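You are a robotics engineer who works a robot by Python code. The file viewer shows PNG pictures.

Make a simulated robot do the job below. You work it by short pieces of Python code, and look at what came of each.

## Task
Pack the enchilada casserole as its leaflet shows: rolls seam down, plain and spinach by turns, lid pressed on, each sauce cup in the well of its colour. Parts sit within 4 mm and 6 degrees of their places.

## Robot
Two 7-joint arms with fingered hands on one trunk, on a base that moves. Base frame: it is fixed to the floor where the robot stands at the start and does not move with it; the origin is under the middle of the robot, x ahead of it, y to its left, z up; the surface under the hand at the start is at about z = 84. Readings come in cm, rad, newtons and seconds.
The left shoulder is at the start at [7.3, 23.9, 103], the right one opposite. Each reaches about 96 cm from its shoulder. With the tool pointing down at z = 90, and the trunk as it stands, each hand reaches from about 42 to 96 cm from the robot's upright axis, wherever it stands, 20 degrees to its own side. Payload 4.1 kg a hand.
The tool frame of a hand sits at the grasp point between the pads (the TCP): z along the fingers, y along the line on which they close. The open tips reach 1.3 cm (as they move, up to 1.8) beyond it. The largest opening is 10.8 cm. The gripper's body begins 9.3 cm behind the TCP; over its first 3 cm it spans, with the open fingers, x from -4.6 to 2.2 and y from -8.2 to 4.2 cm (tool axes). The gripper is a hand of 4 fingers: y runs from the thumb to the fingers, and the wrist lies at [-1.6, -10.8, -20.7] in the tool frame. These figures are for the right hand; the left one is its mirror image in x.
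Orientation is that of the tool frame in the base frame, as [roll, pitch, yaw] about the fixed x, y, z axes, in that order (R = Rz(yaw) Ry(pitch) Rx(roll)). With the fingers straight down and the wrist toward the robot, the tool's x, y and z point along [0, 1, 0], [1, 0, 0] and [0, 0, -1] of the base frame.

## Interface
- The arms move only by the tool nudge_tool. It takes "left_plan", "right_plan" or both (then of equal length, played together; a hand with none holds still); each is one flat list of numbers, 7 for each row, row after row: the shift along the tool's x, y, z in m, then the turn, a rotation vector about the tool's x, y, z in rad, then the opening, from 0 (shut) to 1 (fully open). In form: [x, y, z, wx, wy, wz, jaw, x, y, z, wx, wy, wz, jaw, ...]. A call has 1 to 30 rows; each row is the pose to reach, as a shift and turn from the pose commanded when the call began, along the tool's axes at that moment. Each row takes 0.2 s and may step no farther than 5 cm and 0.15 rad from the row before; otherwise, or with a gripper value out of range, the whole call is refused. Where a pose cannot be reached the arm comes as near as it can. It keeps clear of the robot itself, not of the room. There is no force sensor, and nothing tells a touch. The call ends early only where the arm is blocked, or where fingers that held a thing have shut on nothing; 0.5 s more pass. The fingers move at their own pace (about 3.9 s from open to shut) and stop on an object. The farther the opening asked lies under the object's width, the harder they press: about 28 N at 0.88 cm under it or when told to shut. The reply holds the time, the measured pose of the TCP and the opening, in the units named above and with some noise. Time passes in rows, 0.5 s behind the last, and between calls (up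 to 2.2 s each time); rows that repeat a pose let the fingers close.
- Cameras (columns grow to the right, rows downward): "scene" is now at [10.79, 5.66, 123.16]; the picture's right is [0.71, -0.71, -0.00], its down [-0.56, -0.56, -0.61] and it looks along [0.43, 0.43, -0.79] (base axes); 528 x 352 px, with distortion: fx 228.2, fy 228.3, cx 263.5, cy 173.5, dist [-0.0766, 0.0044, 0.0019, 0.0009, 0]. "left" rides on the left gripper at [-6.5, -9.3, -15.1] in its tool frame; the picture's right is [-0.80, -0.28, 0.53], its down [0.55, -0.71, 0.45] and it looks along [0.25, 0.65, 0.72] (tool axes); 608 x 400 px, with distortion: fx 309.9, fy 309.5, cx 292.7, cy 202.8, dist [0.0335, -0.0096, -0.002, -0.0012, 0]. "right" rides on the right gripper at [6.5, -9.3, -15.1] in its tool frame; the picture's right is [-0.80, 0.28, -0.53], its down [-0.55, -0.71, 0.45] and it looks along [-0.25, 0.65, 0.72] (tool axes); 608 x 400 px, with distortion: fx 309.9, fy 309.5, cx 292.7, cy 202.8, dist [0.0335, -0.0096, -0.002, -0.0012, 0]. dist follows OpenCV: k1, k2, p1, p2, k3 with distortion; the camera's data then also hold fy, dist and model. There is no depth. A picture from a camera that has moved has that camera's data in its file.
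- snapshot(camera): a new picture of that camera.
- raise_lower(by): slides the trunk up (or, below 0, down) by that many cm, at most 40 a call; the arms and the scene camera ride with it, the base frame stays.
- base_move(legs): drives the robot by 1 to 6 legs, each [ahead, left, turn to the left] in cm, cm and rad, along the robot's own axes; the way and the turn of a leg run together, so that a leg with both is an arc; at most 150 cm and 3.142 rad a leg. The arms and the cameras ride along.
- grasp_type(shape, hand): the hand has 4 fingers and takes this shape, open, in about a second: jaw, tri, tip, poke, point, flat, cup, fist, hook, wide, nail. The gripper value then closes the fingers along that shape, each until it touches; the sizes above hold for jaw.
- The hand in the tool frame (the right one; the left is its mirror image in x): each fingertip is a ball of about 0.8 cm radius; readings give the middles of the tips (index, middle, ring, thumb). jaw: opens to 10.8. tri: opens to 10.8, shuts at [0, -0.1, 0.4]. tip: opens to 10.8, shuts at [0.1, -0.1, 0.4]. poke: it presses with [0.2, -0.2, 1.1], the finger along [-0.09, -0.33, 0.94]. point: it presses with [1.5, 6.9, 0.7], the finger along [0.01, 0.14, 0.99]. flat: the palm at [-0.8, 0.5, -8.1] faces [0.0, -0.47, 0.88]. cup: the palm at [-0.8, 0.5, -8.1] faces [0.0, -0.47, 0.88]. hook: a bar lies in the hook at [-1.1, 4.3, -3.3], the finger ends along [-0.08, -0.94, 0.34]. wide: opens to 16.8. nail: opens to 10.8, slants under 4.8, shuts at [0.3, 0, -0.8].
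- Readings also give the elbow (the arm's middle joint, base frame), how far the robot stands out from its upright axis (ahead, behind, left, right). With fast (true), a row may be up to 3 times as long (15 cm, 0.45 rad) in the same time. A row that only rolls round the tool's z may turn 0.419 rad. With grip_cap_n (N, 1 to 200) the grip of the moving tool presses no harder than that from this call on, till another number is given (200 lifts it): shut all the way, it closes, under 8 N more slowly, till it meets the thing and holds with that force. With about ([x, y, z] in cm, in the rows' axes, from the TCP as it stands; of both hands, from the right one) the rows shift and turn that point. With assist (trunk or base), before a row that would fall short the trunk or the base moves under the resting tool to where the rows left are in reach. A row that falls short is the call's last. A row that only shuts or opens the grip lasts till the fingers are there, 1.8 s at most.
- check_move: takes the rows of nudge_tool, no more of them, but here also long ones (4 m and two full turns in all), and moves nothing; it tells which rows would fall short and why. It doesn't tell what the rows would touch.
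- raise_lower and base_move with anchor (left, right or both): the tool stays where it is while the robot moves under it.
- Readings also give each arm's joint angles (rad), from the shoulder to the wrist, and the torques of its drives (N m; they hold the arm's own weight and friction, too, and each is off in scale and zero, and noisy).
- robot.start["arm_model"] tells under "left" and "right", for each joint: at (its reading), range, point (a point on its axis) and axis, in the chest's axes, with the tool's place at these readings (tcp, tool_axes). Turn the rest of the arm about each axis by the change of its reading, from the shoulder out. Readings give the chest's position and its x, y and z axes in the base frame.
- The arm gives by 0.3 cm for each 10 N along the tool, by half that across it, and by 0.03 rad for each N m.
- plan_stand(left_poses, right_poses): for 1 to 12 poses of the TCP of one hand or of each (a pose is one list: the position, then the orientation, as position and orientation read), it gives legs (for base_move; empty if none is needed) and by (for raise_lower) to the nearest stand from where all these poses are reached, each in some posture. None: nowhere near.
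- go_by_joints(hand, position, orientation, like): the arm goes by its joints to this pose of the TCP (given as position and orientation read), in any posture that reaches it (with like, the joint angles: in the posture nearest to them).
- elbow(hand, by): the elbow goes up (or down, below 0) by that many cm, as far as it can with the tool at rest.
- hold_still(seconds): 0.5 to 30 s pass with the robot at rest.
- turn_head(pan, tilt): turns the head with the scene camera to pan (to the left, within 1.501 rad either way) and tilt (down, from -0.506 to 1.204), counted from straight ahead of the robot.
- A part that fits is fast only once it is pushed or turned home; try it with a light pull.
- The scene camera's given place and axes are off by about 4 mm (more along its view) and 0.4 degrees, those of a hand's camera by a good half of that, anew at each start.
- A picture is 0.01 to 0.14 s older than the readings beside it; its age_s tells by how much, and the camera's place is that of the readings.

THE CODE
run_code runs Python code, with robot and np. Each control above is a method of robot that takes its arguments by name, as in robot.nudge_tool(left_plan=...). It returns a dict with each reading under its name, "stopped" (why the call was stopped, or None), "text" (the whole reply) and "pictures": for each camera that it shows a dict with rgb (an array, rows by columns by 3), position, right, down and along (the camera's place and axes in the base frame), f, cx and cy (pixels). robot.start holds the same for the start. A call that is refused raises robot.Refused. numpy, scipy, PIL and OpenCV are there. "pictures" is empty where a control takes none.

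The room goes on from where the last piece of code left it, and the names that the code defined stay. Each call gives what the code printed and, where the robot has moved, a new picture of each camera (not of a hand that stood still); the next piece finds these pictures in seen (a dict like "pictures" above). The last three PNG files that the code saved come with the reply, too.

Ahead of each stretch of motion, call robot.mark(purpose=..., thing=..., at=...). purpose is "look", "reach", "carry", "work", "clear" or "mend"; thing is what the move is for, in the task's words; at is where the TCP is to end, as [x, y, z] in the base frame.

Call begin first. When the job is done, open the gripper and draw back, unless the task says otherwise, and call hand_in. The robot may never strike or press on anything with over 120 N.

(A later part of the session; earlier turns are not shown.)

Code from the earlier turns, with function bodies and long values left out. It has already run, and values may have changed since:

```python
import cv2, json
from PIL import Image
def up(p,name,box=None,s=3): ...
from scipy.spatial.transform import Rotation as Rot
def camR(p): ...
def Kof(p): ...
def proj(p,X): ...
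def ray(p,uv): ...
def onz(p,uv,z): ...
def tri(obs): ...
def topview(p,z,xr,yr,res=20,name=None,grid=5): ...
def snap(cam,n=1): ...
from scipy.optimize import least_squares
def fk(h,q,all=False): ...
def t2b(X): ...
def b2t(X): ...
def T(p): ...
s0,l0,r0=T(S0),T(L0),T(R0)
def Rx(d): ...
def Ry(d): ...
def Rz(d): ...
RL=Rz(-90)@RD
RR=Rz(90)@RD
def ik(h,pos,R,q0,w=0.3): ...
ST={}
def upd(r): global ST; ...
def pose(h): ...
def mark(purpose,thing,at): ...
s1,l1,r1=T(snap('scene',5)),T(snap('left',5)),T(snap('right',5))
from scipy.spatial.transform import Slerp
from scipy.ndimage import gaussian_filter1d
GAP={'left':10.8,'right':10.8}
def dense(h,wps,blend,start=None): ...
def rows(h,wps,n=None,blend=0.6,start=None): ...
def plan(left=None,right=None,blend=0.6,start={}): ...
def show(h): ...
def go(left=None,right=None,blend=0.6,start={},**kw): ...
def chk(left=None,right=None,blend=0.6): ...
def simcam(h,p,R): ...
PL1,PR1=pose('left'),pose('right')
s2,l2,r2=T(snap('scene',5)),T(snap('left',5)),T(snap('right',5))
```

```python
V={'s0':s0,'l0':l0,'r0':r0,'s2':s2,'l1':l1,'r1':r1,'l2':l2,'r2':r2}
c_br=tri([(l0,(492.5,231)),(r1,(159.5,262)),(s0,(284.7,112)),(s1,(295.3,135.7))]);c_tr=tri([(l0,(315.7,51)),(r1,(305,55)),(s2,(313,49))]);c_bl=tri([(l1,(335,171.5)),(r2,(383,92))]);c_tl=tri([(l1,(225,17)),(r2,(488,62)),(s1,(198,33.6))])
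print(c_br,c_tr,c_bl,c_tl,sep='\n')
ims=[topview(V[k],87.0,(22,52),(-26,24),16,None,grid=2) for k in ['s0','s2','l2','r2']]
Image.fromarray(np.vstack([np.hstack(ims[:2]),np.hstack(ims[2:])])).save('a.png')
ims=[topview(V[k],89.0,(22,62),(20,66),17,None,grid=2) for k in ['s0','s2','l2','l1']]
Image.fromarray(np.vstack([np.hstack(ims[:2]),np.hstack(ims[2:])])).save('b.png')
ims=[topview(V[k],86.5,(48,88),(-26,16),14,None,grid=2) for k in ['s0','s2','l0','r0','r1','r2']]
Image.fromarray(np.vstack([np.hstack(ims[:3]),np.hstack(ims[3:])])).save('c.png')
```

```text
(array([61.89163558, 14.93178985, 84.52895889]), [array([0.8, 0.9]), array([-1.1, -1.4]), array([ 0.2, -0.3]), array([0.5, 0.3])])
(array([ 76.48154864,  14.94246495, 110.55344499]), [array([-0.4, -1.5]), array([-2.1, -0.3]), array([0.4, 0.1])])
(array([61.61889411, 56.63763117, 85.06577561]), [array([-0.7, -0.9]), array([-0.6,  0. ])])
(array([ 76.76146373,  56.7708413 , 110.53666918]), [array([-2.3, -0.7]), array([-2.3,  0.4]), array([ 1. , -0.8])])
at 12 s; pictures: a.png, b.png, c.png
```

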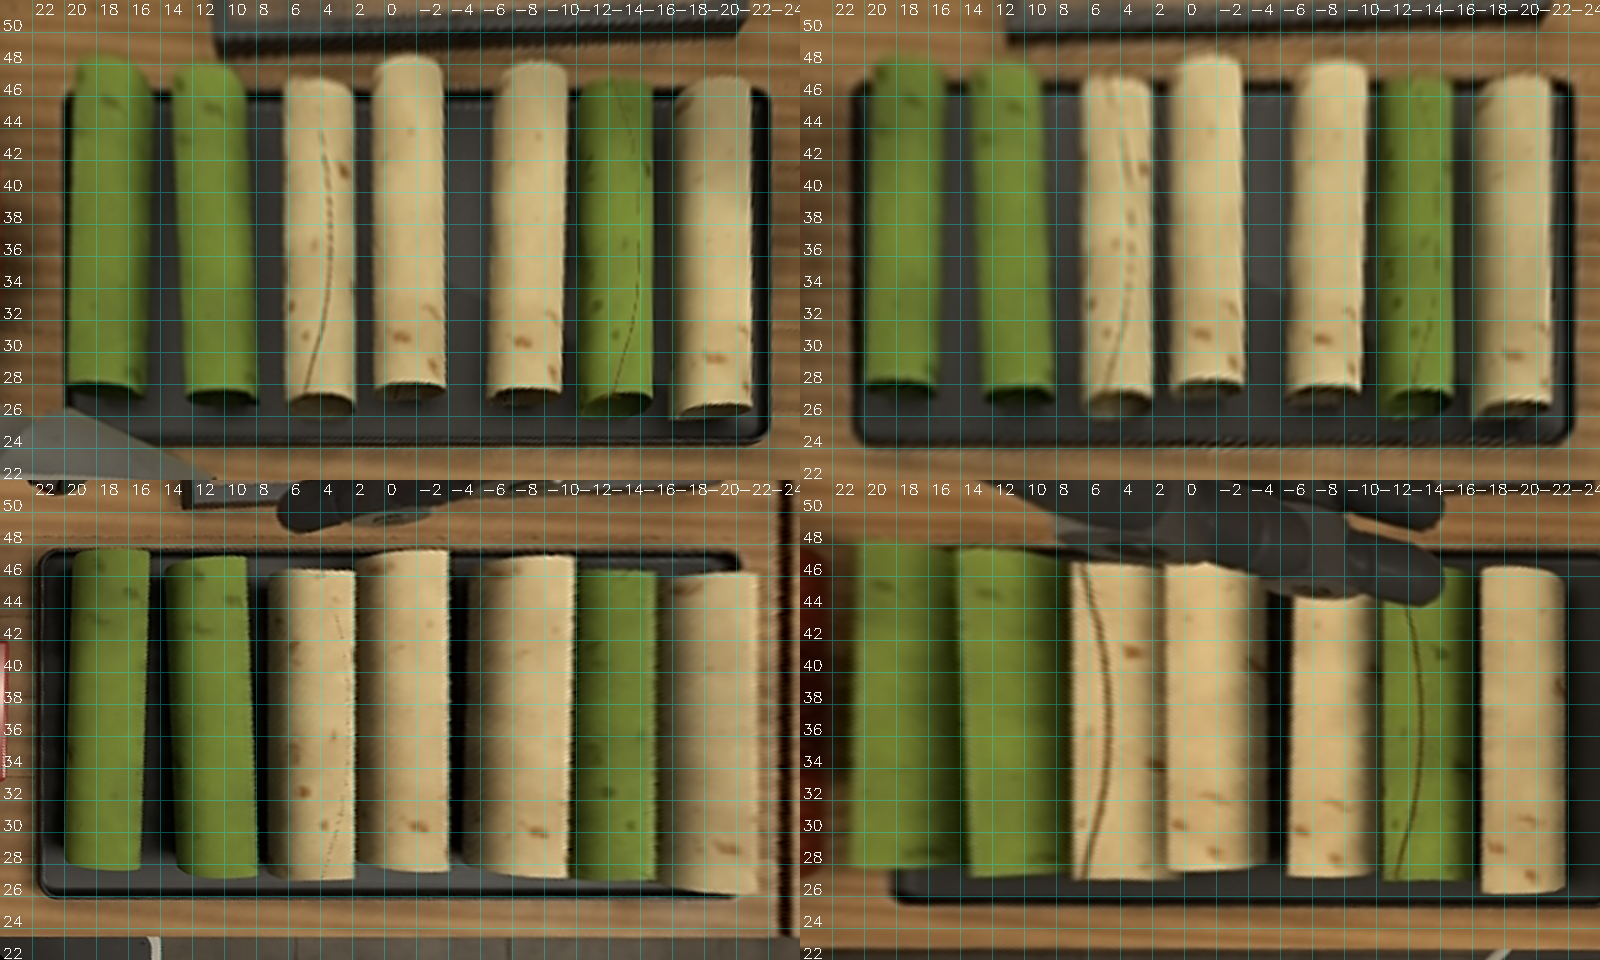

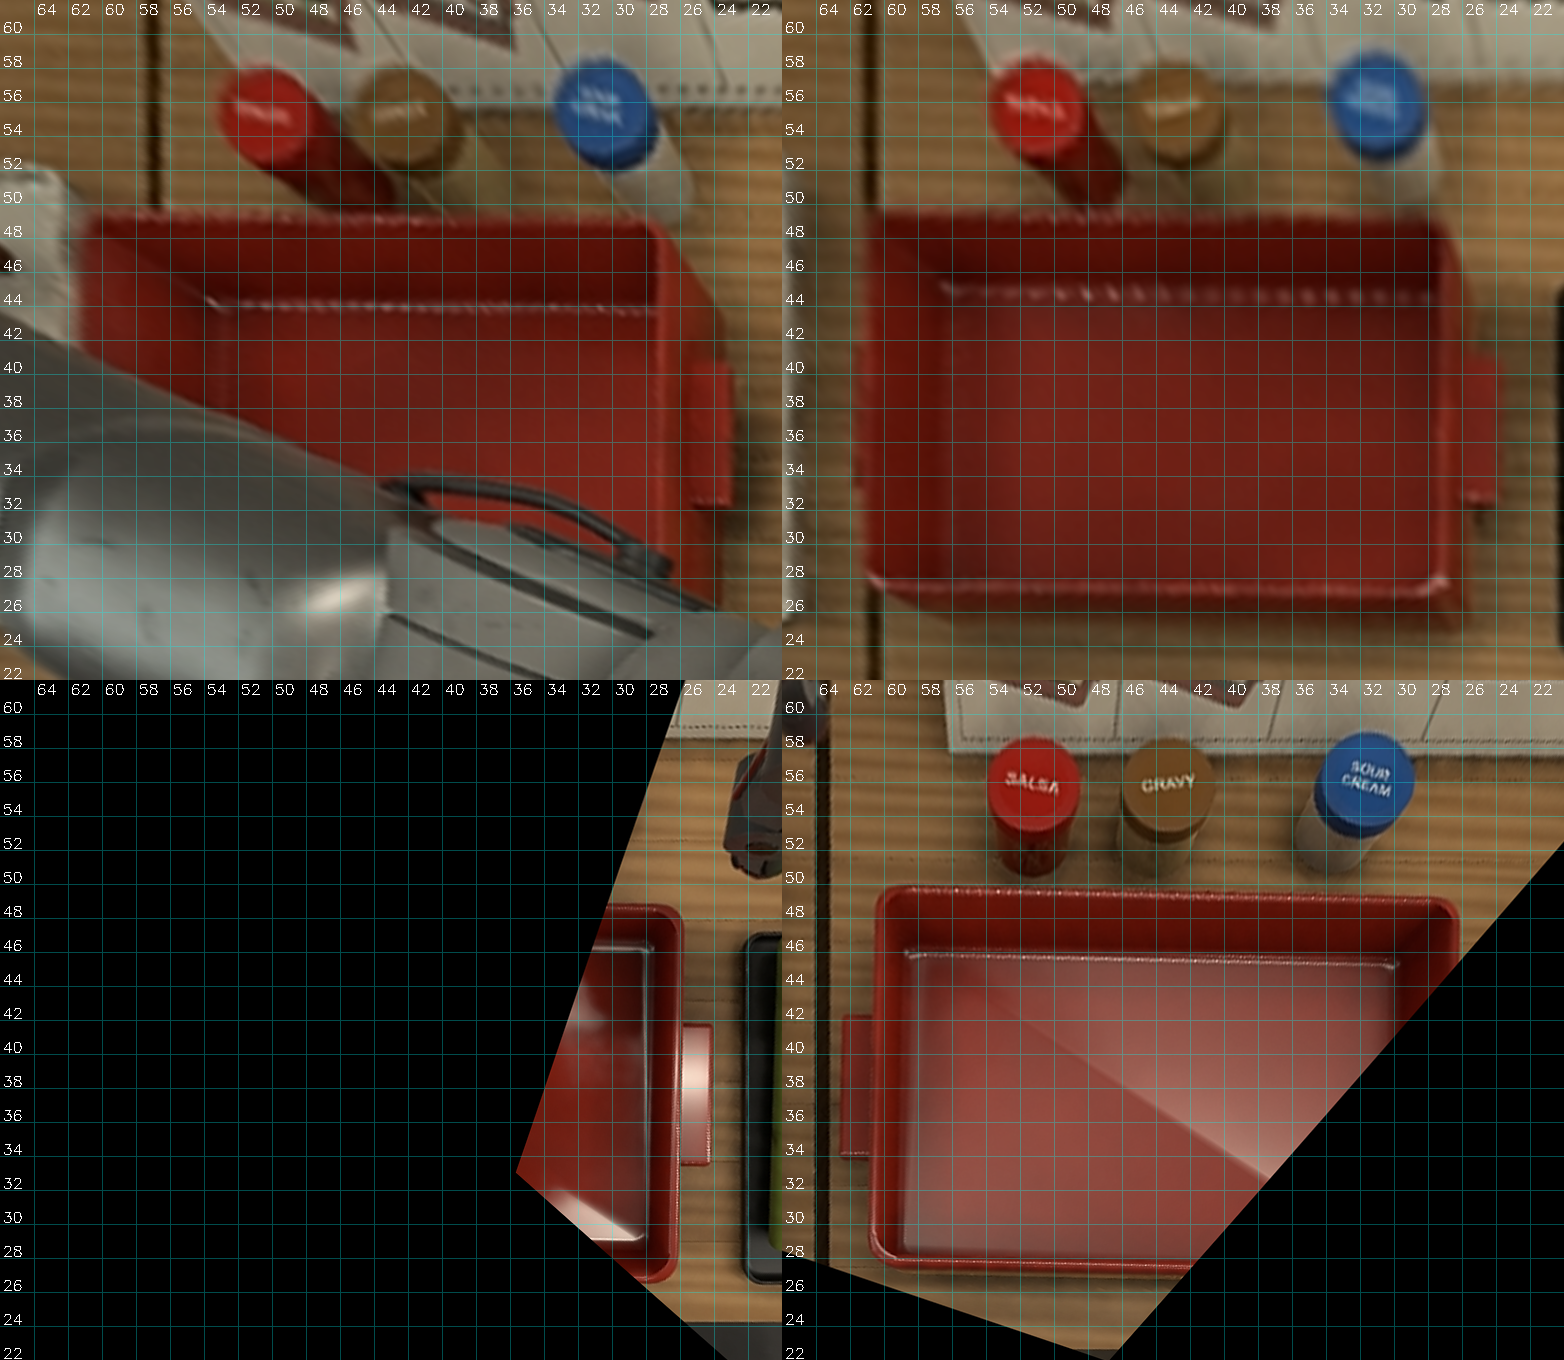

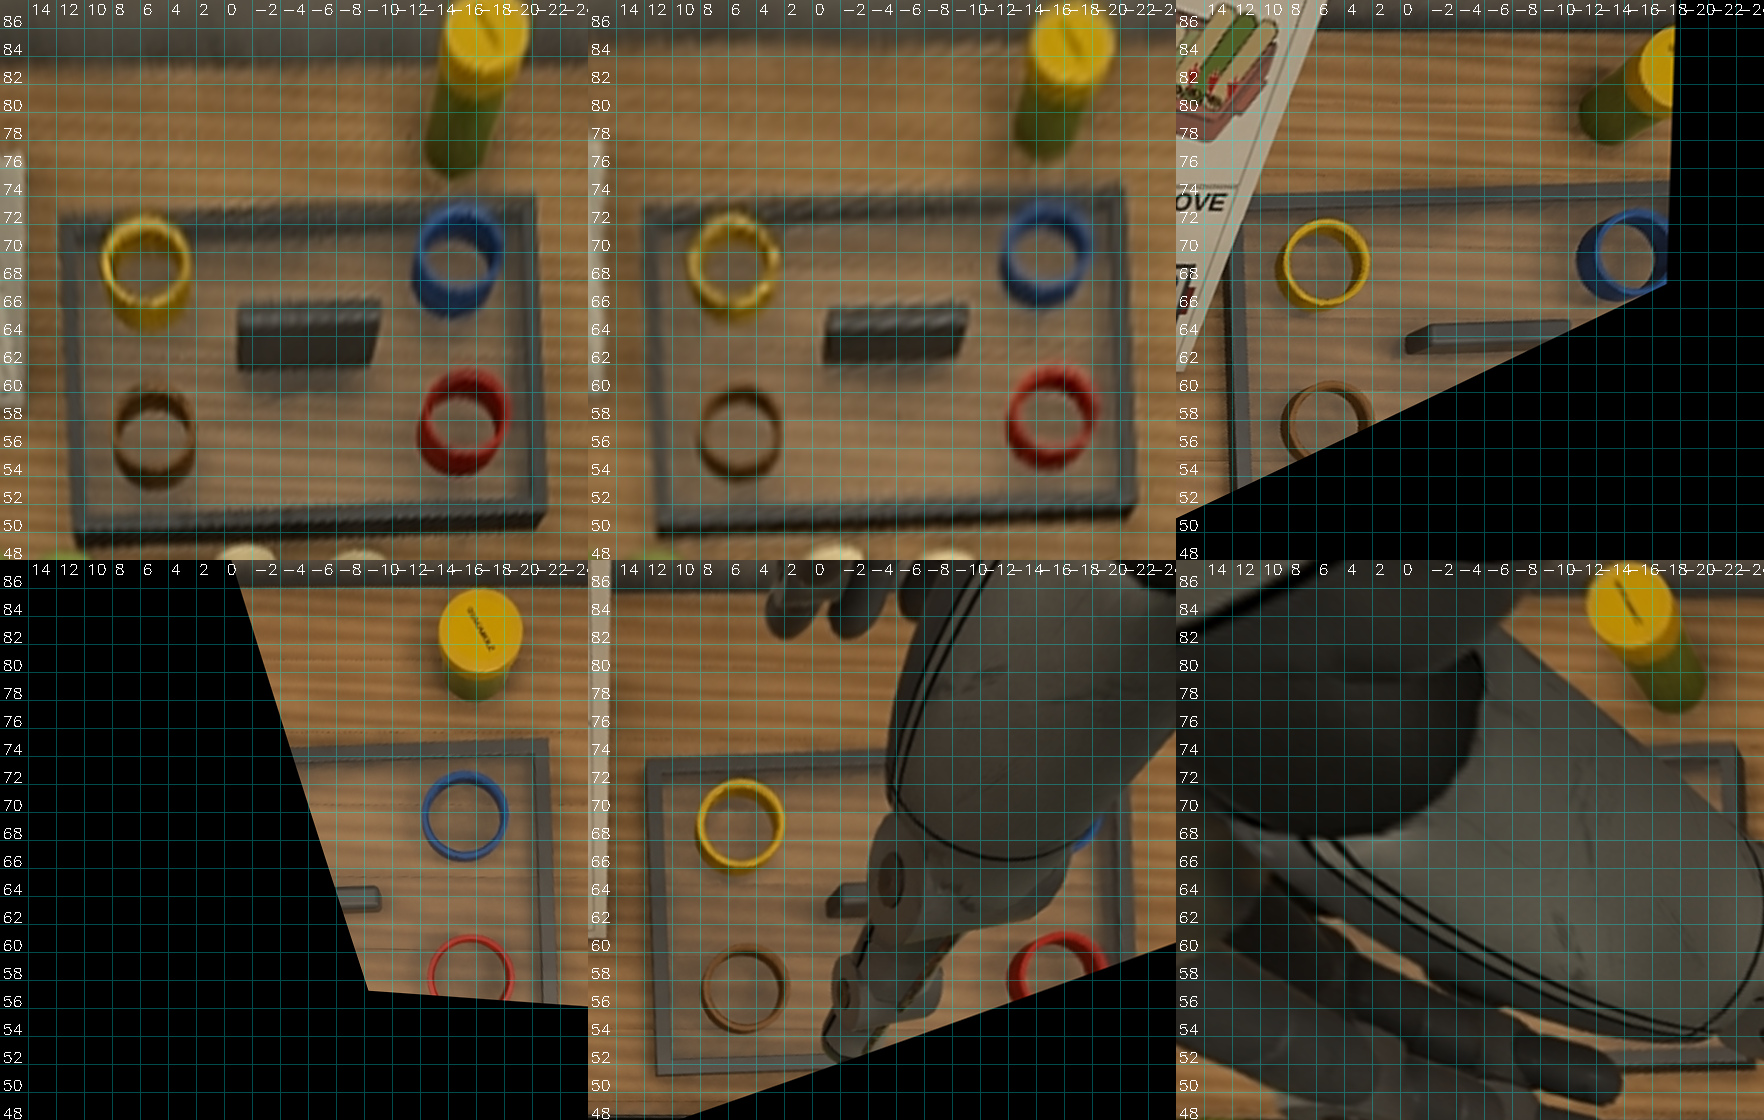

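```python
CAL={'s':np.zeros(6),'l':np.zeros(6),'r':np.zeros(6)}
def adj(p,c):
    q=dict(p); R=camR(p); q['position']=p['position']+c[:3]@R
    R2=Rot.from_rotvec(c[3:]).as_matrix()@R; q['right'],q['down'],q['along']=R2; return q
def patch(p,X,e1,e2,half,res=12):
    g=np.arange(-int(half*res),int(half*res)+1)/res; a,b=np.meshgrid(g,g)
    uv=proj(p,X+a.reshape(-1,1)*e1+b.reshape(-1,1)*e2).astype(np.float32)
    H,W=p['rgb'].shape[:2]; ok=((uv[:,0]>0)&(uv[:,0]<W-1)&(uv[:,1]>0)&(uv[:,1]<H-1)).mean()
    im=cv2.remap(p['rgb'].astype(np.float32),uv[:,0].reshape(a.shape),uv[:,1].reshape(a.shape),cv2.INTER_CUBIC,borderMode=cv2.BORDER_REPLICATE)
    return im,ok
def prep(im,s,res=12):
    im=np.log(im.clip(0)+15); return cv2.GaussianBlur(im,(0,0),s*res)-cv2.GaussianBlur(im,(0,0),5*s*res)
def match(pa,pb,X,e1,e2,half,srch=0.9,s=0.16,res=12):
    a,oa=patch(pa,X,e1,e2,half+srch); b,ob=patch(pb,X,e1,e2,half+srch)
    if oa<.95 or ob<.95: return None,0
    m=int(srch*res); c=cv2.matchTemplate(prep(b,s),prep(a,s)[m:-m,m:-m],cv2.TM_CCOEFF_NORMED)
    i,j=np.unravel_index(c.argmax(),c.shape)
    if i in(0,2*m) or j in (0,2*m): return None,0
    di=.5*(c[i-1,j]-c[i+1,j])/(c[i-1,j]-2*c[i,j]+c[i+1,j]); dj=.5*(c[i,j-1]-c[i,j+1])/(c[i,j-1]-2*c[i,j]+c[i,j+1])
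    return proj(pb,X+(j+dj-m)/res*e1+(i+di-m)/res*e2)[0],c[i,j]
EU,EV,EZ=np.eye(3)
F=[]
upv=(c_tr[0]-c_br[0]); Ll=np.linalg.norm(upv); upv/=Ll
for a in np.arange(3.5,40,4.3):
    for b in np.arange(3,29,4): F.append(dict(X=c_br[0]+a*EV+b*upv,e1=EV,e2=upv,half=2.0,views=['l0','r1','l1','l2','r2','s0','s2'],n='leaf'))
for n,X,hf,vs in [('redc',(55.8,51.3,88.8),1.8,['l1','s0','s2']),('brc',(55.8,43.2,88.8),1.8,['l1','s0','s2']),('bluc',(56,31.3,88.8),1.8,['l1','l0','r2','s0','s2']),('yc',(81.5,-17.6,88.8),1.8,['r0','r2','s0','s2']),
  ('yr',(69.2,5.2,86.6),3.2,['r1','l0','s2']),('br',(57.4,5,86.6),3.2,['r1','s2']),('blr',(69.8,-17,86.6),3.2,['r0','s2']),
  ('sp1',(30.6,-1.5,87.6),.8,['l2','r2','s0','s2']),('sp2',(30.3,-8.6,87.6),.8,['l2','r2','s0','s2']),('sp3',(29.2,-20.2,87.6),.8,['r2','l2','s0','s2']),('sp4',(41.2,2.6,87.3),.7,['r2','s0']),('sp5',(30.5,4.7,87.9),.6,['l2','s0','s2']),('sp6',(32.6,5.6,87.5),.7,['l2','s0','s2']),('sp7',(45,17,87.6),.7,['l2','r2','s0','s2']),('sp8',(44.6,10.5,87.6),.7,['l2','r2','s0','s2']),('sp9',(32.6,-13.2,87.5),.7,['l2','s0','s2'])]:
    F.append(dict(X=np.array(X),e1=EU,e2=EV,half=hf,views=vs,n=n))
PV={k:np.zeros(6) for k in V}
def cur(k): return adj(V[k],CAL[k[0]]+PV.get(k,0))
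def rematch(th=0.8):
    for f in F:
        best={}
        for ref in f['views'][:3]:
            o={ref:proj(cur(ref),f['X'])[0]}
            for k in f['views']:
                if k==ref: continue
                uv,sc=match(cur(ref),cur(k),f['X'],f['e1'],f['e2'],f['half'])
                if sc>th: o[k]=uv
            if len(o)>len(best): best=o
        f['obs']=best
MAN=[]
def ba():
    G=[f for f in F if len(f['obs'])>=2]+MAN; ks=list(V)
    idx={k:[i for i,f in enumerate(G) if k in f['obs']] for k in ks}; uvs={k:np.array([G[i]['obs'][k] for i in idx[k]]) for k in ks}
    sig=np.r_[.3,.3,.5,[.006]*3,.17,.17,.25,[.0035]*3,.17,.17,.25,[.0035]*3]; sp=np.tile(np.r_[[.03]*3,[.001]*3],len(ks)); n0=18+6*len(ks)
    X0=np.array([f['X'] for f in G])
    def res(x):
        X=x[n0:].reshape(-1,3); out=[x[:18]/sig,x[18:n0]/sp,((X-X0)/3).ravel()]
        for j,k in enumerate(ks):
            if not idx[k]: continue
            c=x[6*'slr'.index(k[0]):][:6]+x[18+6*j:24+6*j]
            e=((proj(adj(V[k],c),X[idx[k]])-uvs[k])/0.3).ravel(); out.append(np.sign(e)*np.sqrt(2*np.log1p(e*e/2)))
        return np.concatenate(out)
    x0=np.r_[CAL['s'],CAL['l'],CAL['r'],np.concatenate([PV.get(k,np.zeros(6)) for k in ks]),X0.ravel()]
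    s=least_squares(res,x0,x_scale='jac',max_nfev=40); x=s.x
    sd=np.sqrt(np.diag(np.linalg.inv(s.jac.T@s.jac)))
    for j,c in enumerate('slr'): CAL[c]=x[6*j:6*j+6]; print(c,np.round(CAL[c],4),np.round(sd[6*j:6*j+6],4))
    for j,k in enumerate(ks): PV[k]=x[18+6*j:24+6*j]
    for f,X in zip(G,x[n0:].reshape(-1,3)): f['X']=X
    print({k:(len(idx[k]),round(float(np.median(abs(proj(cur(k),x[n0:].reshape(-1,3)[idx[k]])-uvs[k]))),2)) for k in ks if idx[k]})
for it in range(2):
    rematch(0.72); ba()
for f in F:
    if f['n']!='leaf': print(f['n'],np.round(f['X'],2),list(f['obs']))
for k in PV: print(k,np.round(PV[k],4))
```

```text
s [ 0.1114 -0.0146 -0.1689  0.0032 -0.0013 -0.0053] [0.115  0.1459 0.1436 0.002  0.0017 0.0015]
l [ 1.820e-02  1.466e-01 -4.871e-01  4.000e-04  2.000e-04  6.000e-04] [0.0979 0.0911 0.1073 0.0016 0.0019 0.0012]
r [ 0.1121  0.0875  0.2001  0.0016  0.0065 -0.0017] [0.0872 0.1001 0.11   0.0018 0.0013 0.0016]
{'s0': (56, 0.04), 'l0': (31, 0.05), 's2': (42, 0.05), 'l1': (30, 0.03), 'r1': (26, 0.04), 'l2': (10, 0.11), 'r2': (29, 0.06)}
s [ 0.1762  0.0181 -0.1076  0.0027 -0.0004 -0.0053] [0.1138 0.1405 0.1475 0.002  0.0017 0.0015]
l [ 3.890e-02  1.462e-01 -4.576e-01  7.000e-04  7.000e-04  4.000e-04] [0.0956 0.0889 0.1076 0.0015 0.0017 0.0012]
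r [ 0.0903  0.0749  0.2549  0.0017  0.0064 -0.0022] [0.0877 0.1005 0.1076 0.0016 0.0013 0.0014]
{'s0': (55, 0.04), 'l0': (31, 0.03), 'r0': (1, 0.04), 's2': (43, 0.05), 'l1': (32, 0.03), 'r1': (26, 0.03), 'l2': (10, 0.07), 'r2': (30, 0.05)}
redc [56.04 51.29 88.29] ['l1', 's0', 's2']
brc [56.02 43.02 88.3 ] ['l1', 's0', 's2']
bluc [56.2  30.94 88.35] ['r2', 'l1', 's0', 's2']
yc [ 81.78 -18.16  88.19] ['r0', 'r2']
yr [69.24  5.21 86.1 ] ['r1', 'l0']
br [57.54  4.87 85.69] ['r1', 's2']
blr [ 69.8 -17.   86.6] ['r0']
sp1 [30.42 -1.66 87.69] ['s0', 'l2', 'r2', 's2']
sp2 [30.04 -8.75 87.73] ['l2', 's0', 's2']
sp3 [ 29.18 -20.17  87.65] ['l2', 's0', 's2']
sp4 [41.2  2.6 87.3] ['r2']
sp5 [30.41  4.83 87.8 ] ['l2', 's0', 's2']
sp6 [33.24  5.54 86.19] ['s0', 'l2', 's2']
sp7 [45.02 17.38 87.82] ['l2', 'r2', 's0', 's2']
sp8 [44.28 10.06 87.84] ['r2', 's0', 's2']
sp9 [ 32.43 -13.54  87.37] ['l2', 's0', 's2']
s0 [-0.001  -0.0035  0.0037 -0.0002  0.0002 -0.    ]
l0 [ 0.02    0.004   0.0108 -0.0001 -0.0006  0.0006]
r0 [ 0.0031 -0.0032  0.0011 -0.0001 -0.0002 -0.0001]
s2 [ 0.0027  0.0036 -0.0041  0.0002 -0.0002 -0.0001]
l1 [-0.0037  0.0035  0.0026  0.0002  0.0001  0.0001]
r1 [ 0.0035  0.0015 -0.0079  0.0002  0.0002 -0.0003]
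l2 [-0.0151 -0.003  -0.02   -0.0001  0.0005 -0.0007]
r2 [-0.0038  0.0041  0.0106  0.0001  0.0005  0.0002]
at 12 s; pictures: none, as the robot has not moved
```

```python
def planeview(p,O,ex,ey,xr,yr,res=40,grid=1):
    xs=np.arange(xr[0],xr[1],1/res); ys=np.arange(yr[1],yr[0],-1/res); a,b=np.meshgrid(xs,ys)
    uv=proj(p,np.array(O)+a.reshape(-1,1)*ex+b.reshape(-1,1)*ey).astype(np.float32)
    im=np.ascontiguousarray(cv2.remap(p['rgb'],uv[:,0].reshape(a.shape),uv[:,1].reshape(a.shape),cv2.INTER_CUBIC))
    im=(255*(im/255.)**0.7).astype(np.uint8); ov=im.copy()
    for x in np.arange(np.ceil(xr[0]/grid)*grid,xr[1],grid):
        c=int(round((x-xr[0])*res)); cv2.line(ov,(c,0),(c,im.shape[0]),(0,255,255),1)
        for I in (im,ov): cv2.putText(I,'%g'%x,(c+2,12),0,0.4,(255,255,255),1)
    for y in np.arange(np.ceil(yr[0]/grid)*grid,yr[1],grid):
        r=int(round((yr[1]-y)*res)); cv2.line(ov,(0,r),(im.shape[1],r),(0,255,255),1)
        for I in (im,ov): cv2.putText(I,'%g'%y,(2,r-2),0,0.4,(255,255,255),1)
    return cv2.addWeighted(im,0.75,ov,0.25,0)
ims=[planeview(cur(k),(27.0,0,0),-EV,EZ,(-14,18),(83,90),48) for k in ['s0','s2','l2','r2']]
Image.fromarray(np.vstack(ims)).save('a.png')
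Image.fromarray(planeview(cur('l1'),(0,0,89.2),-EV,EU,(-65,-24),(25,52),40)).save('b.png')
Image.fromarray(np.hstack([planeview(cur(k),(0,0,89.2),-EV,EU,(-34,-22),(25,52),40) for k in ['l2','r2','s2']])).save('c.png')
```

```text
at 12 s; pictures: a.png, b.png, c.png
```

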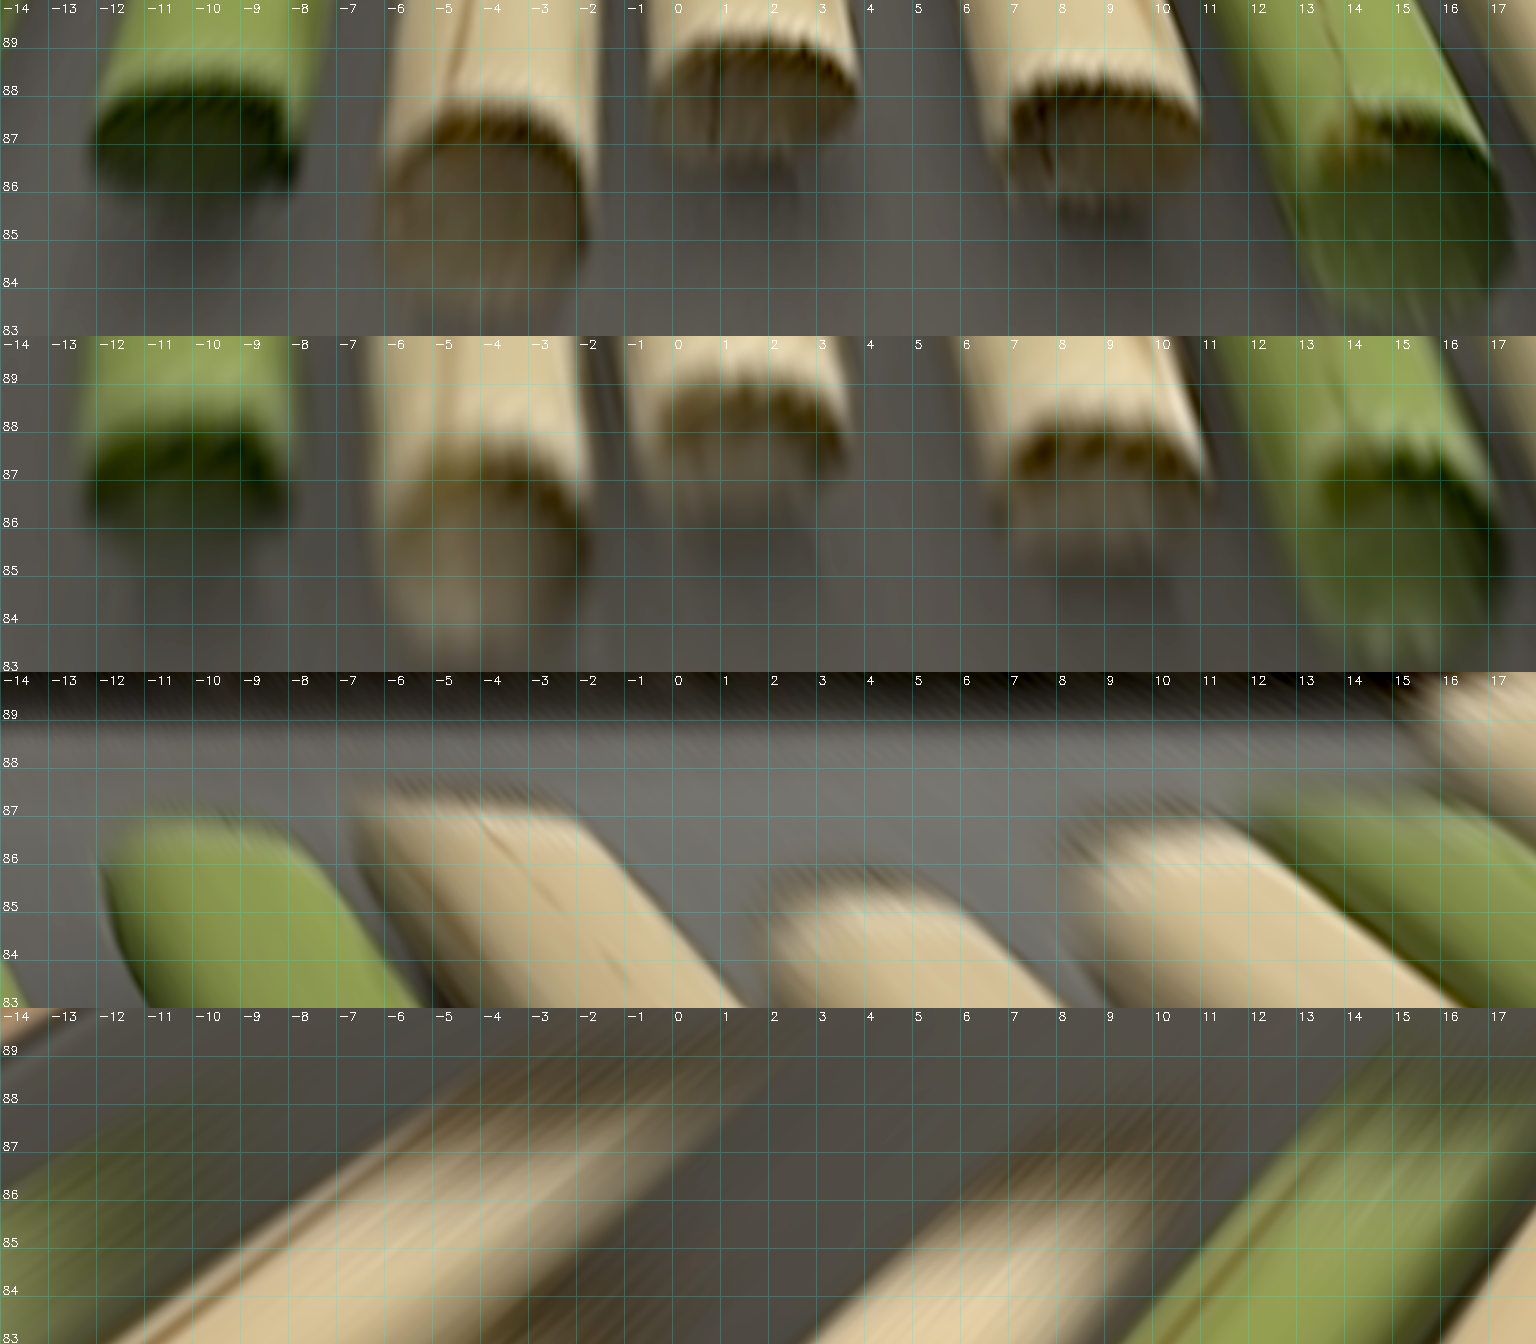

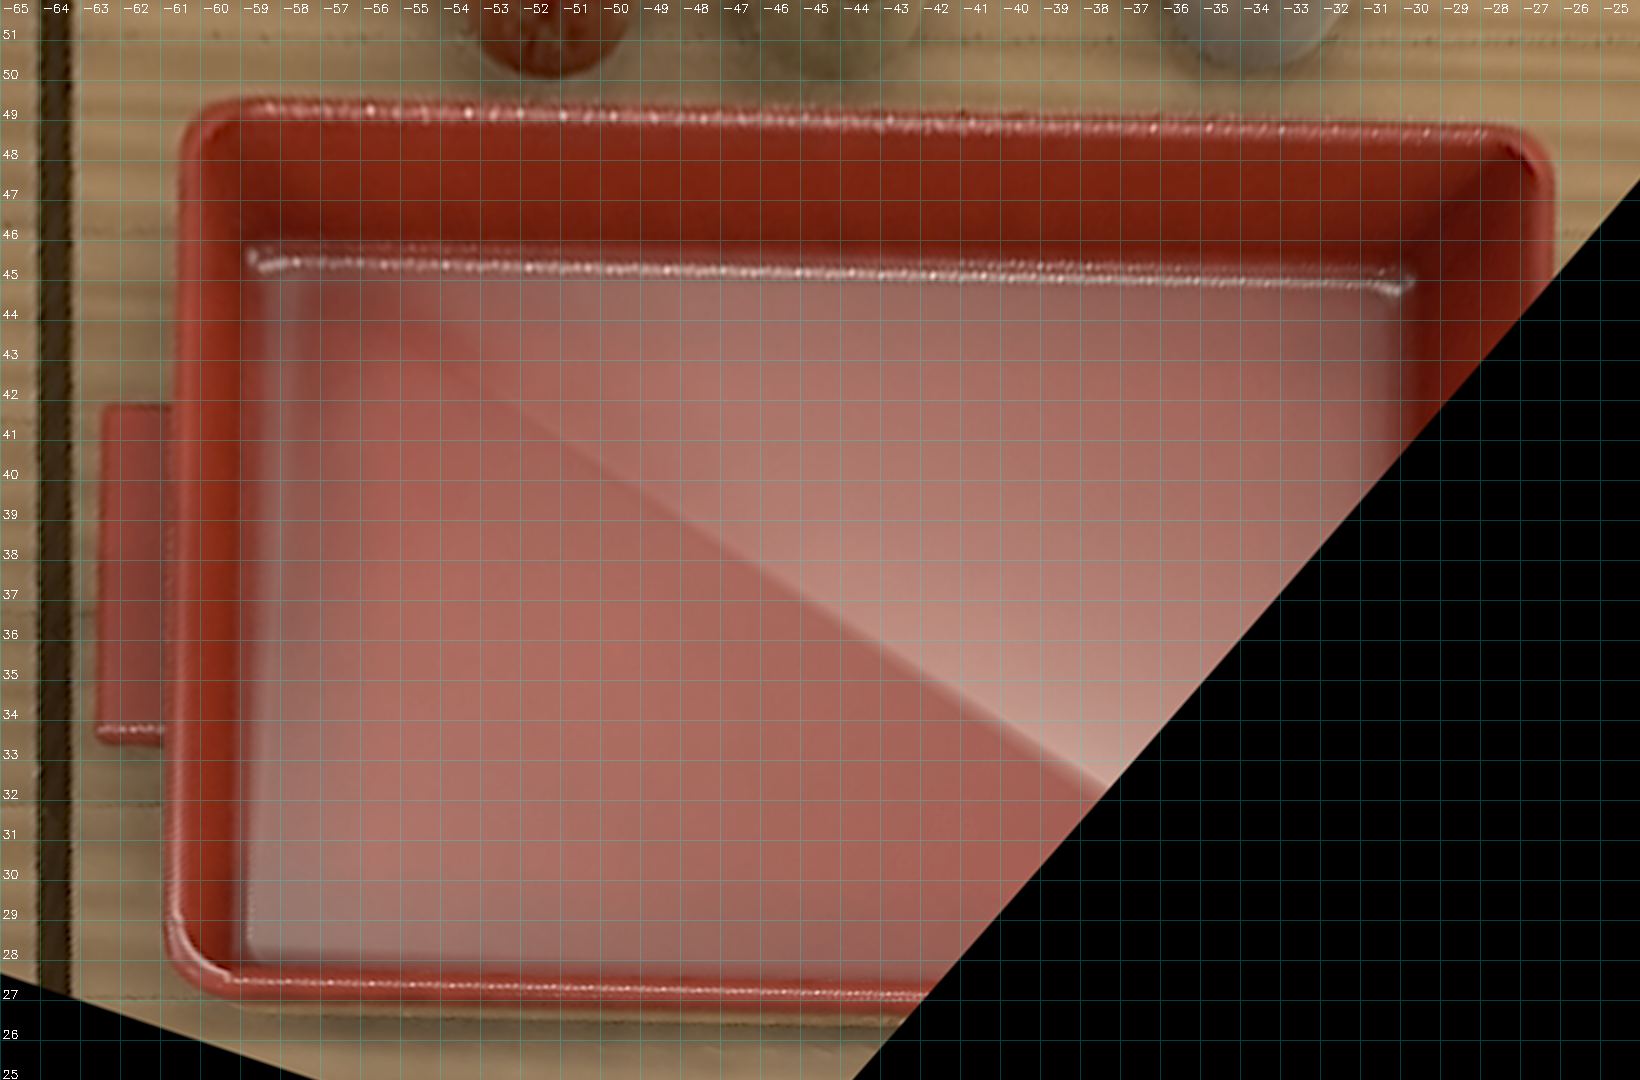

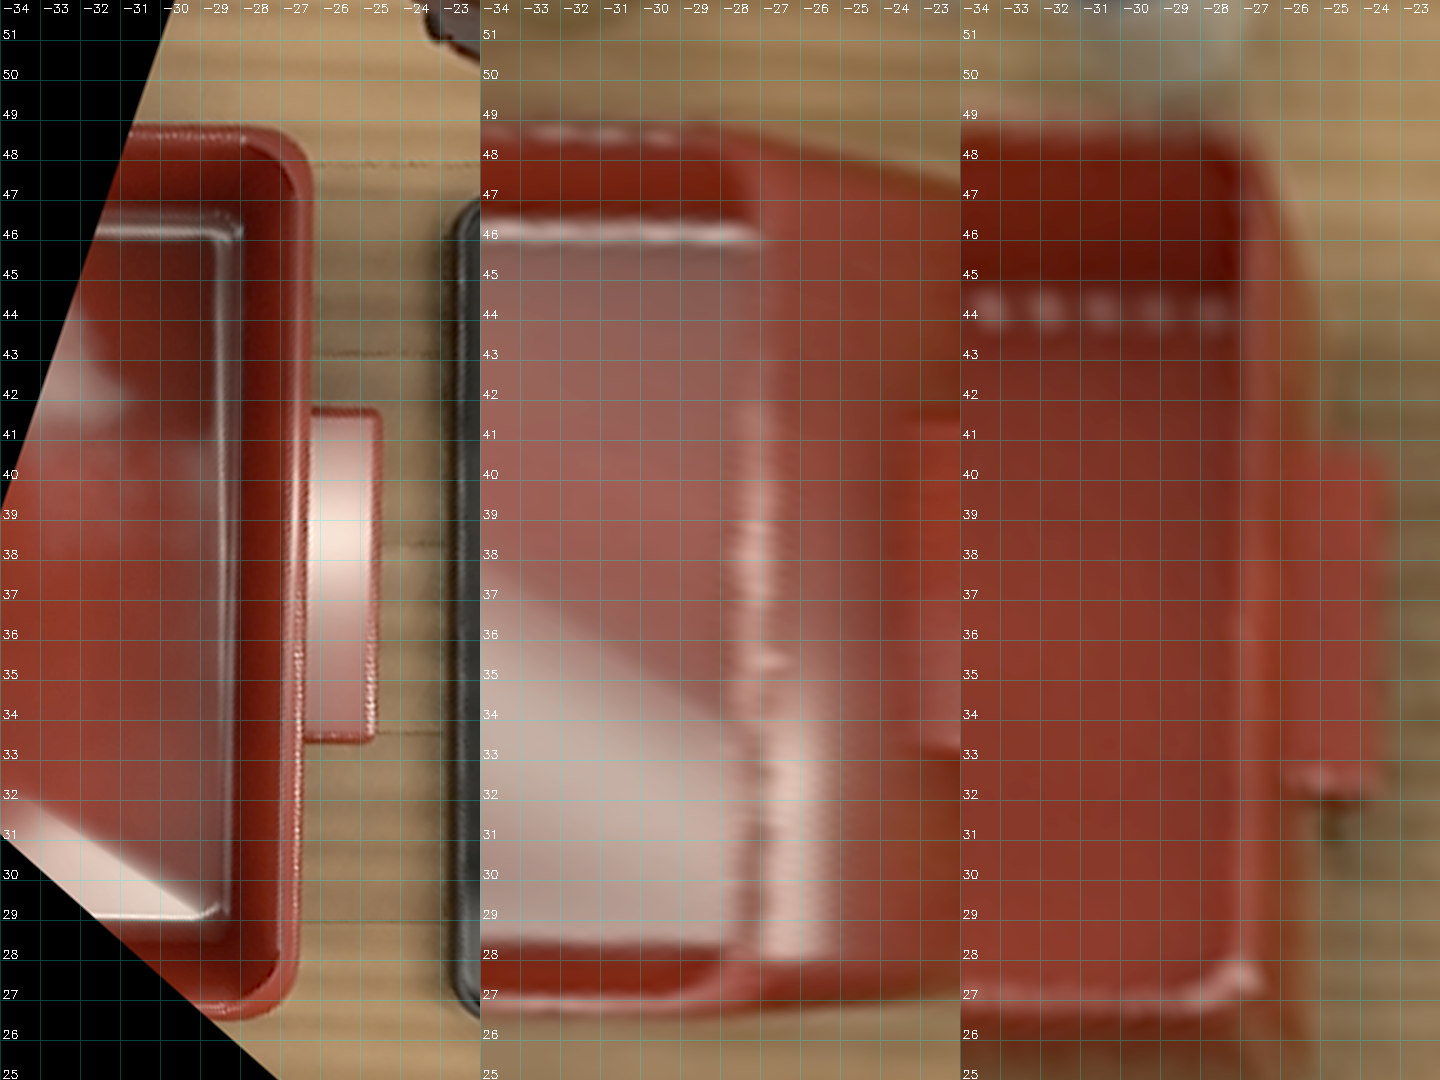

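```python
ims=[planeview(cur(k),(0,0,86),-EV,EU,(-24,27),(32,42),34) for k in ['s0','s2','l2','r2']]
Image.fromarray(np.vstack(ims)).save('a.png')
LP=np.array([f['X'] for f in F if f['n']=='leaf' and len(f['obs'])>=3]); c=np.median(LP,0)
for _ in range(3):
    c=LP.mean(0); nrm=np.linalg.svd(LP-c)[2][2]; d=(LP-c)@nrm; LP=LP[abs(d)<2.5*d.std()]
print(nrm,d.std())
ex=np.cross(nrm,EZ); ex/=np.linalg.norm(ex); ex*=-np.sign(ex[1]); ey=np.cross(nrm,ex); ey*=np.sign(ey[2])
O=c_br[0]-((c_br[0]-c)@nrm)*nrm
Image.fromarray(np.vstack([planeview(cur(k),O,ex,ey,(-11.5,-0.5),(14.5,22),110,grid=100) for k in ['r1','l0']])).save('b.png')
Image.fromarray(np.vstack([planeview(cur('r1'),O,ex,ey,(-21.5,-10.5),(14.5,22),110,grid=100),planeview(cur('l0'),O,ex,ey,(-11.5,-0.5),(22,27),110,grid=100)])).save('c.png')
print('mat corner',tri([(cur('r2'),(101.3,252.8)),(cur('l2'),(345.2,36.4)),(cur('s2'),(439,271))]))
print('table corner',tri([(cur('r2'),(90,221.3)),(cur('l2'),(362,29)),(cur('s2'),(428,282))]))
```

```text
[-0.86598924  0.00281252  0.50005472] 0.027590099602233496
mat corner (array([ 25.55389926, -33.11400637,  83.81987124]), [array([-0.3,  0.7]), array([-0.2, -0.7]), array([-0.8, -0.1])])
table corner (array([ 22.11375514, -30.26772887,  83.92588684]), [array([0.5, 0.4]), array([ 1.7, -0.1]), array([ 0.9, -0.8])])
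at 12 s; pictures: a.png, b.png, c.png
```

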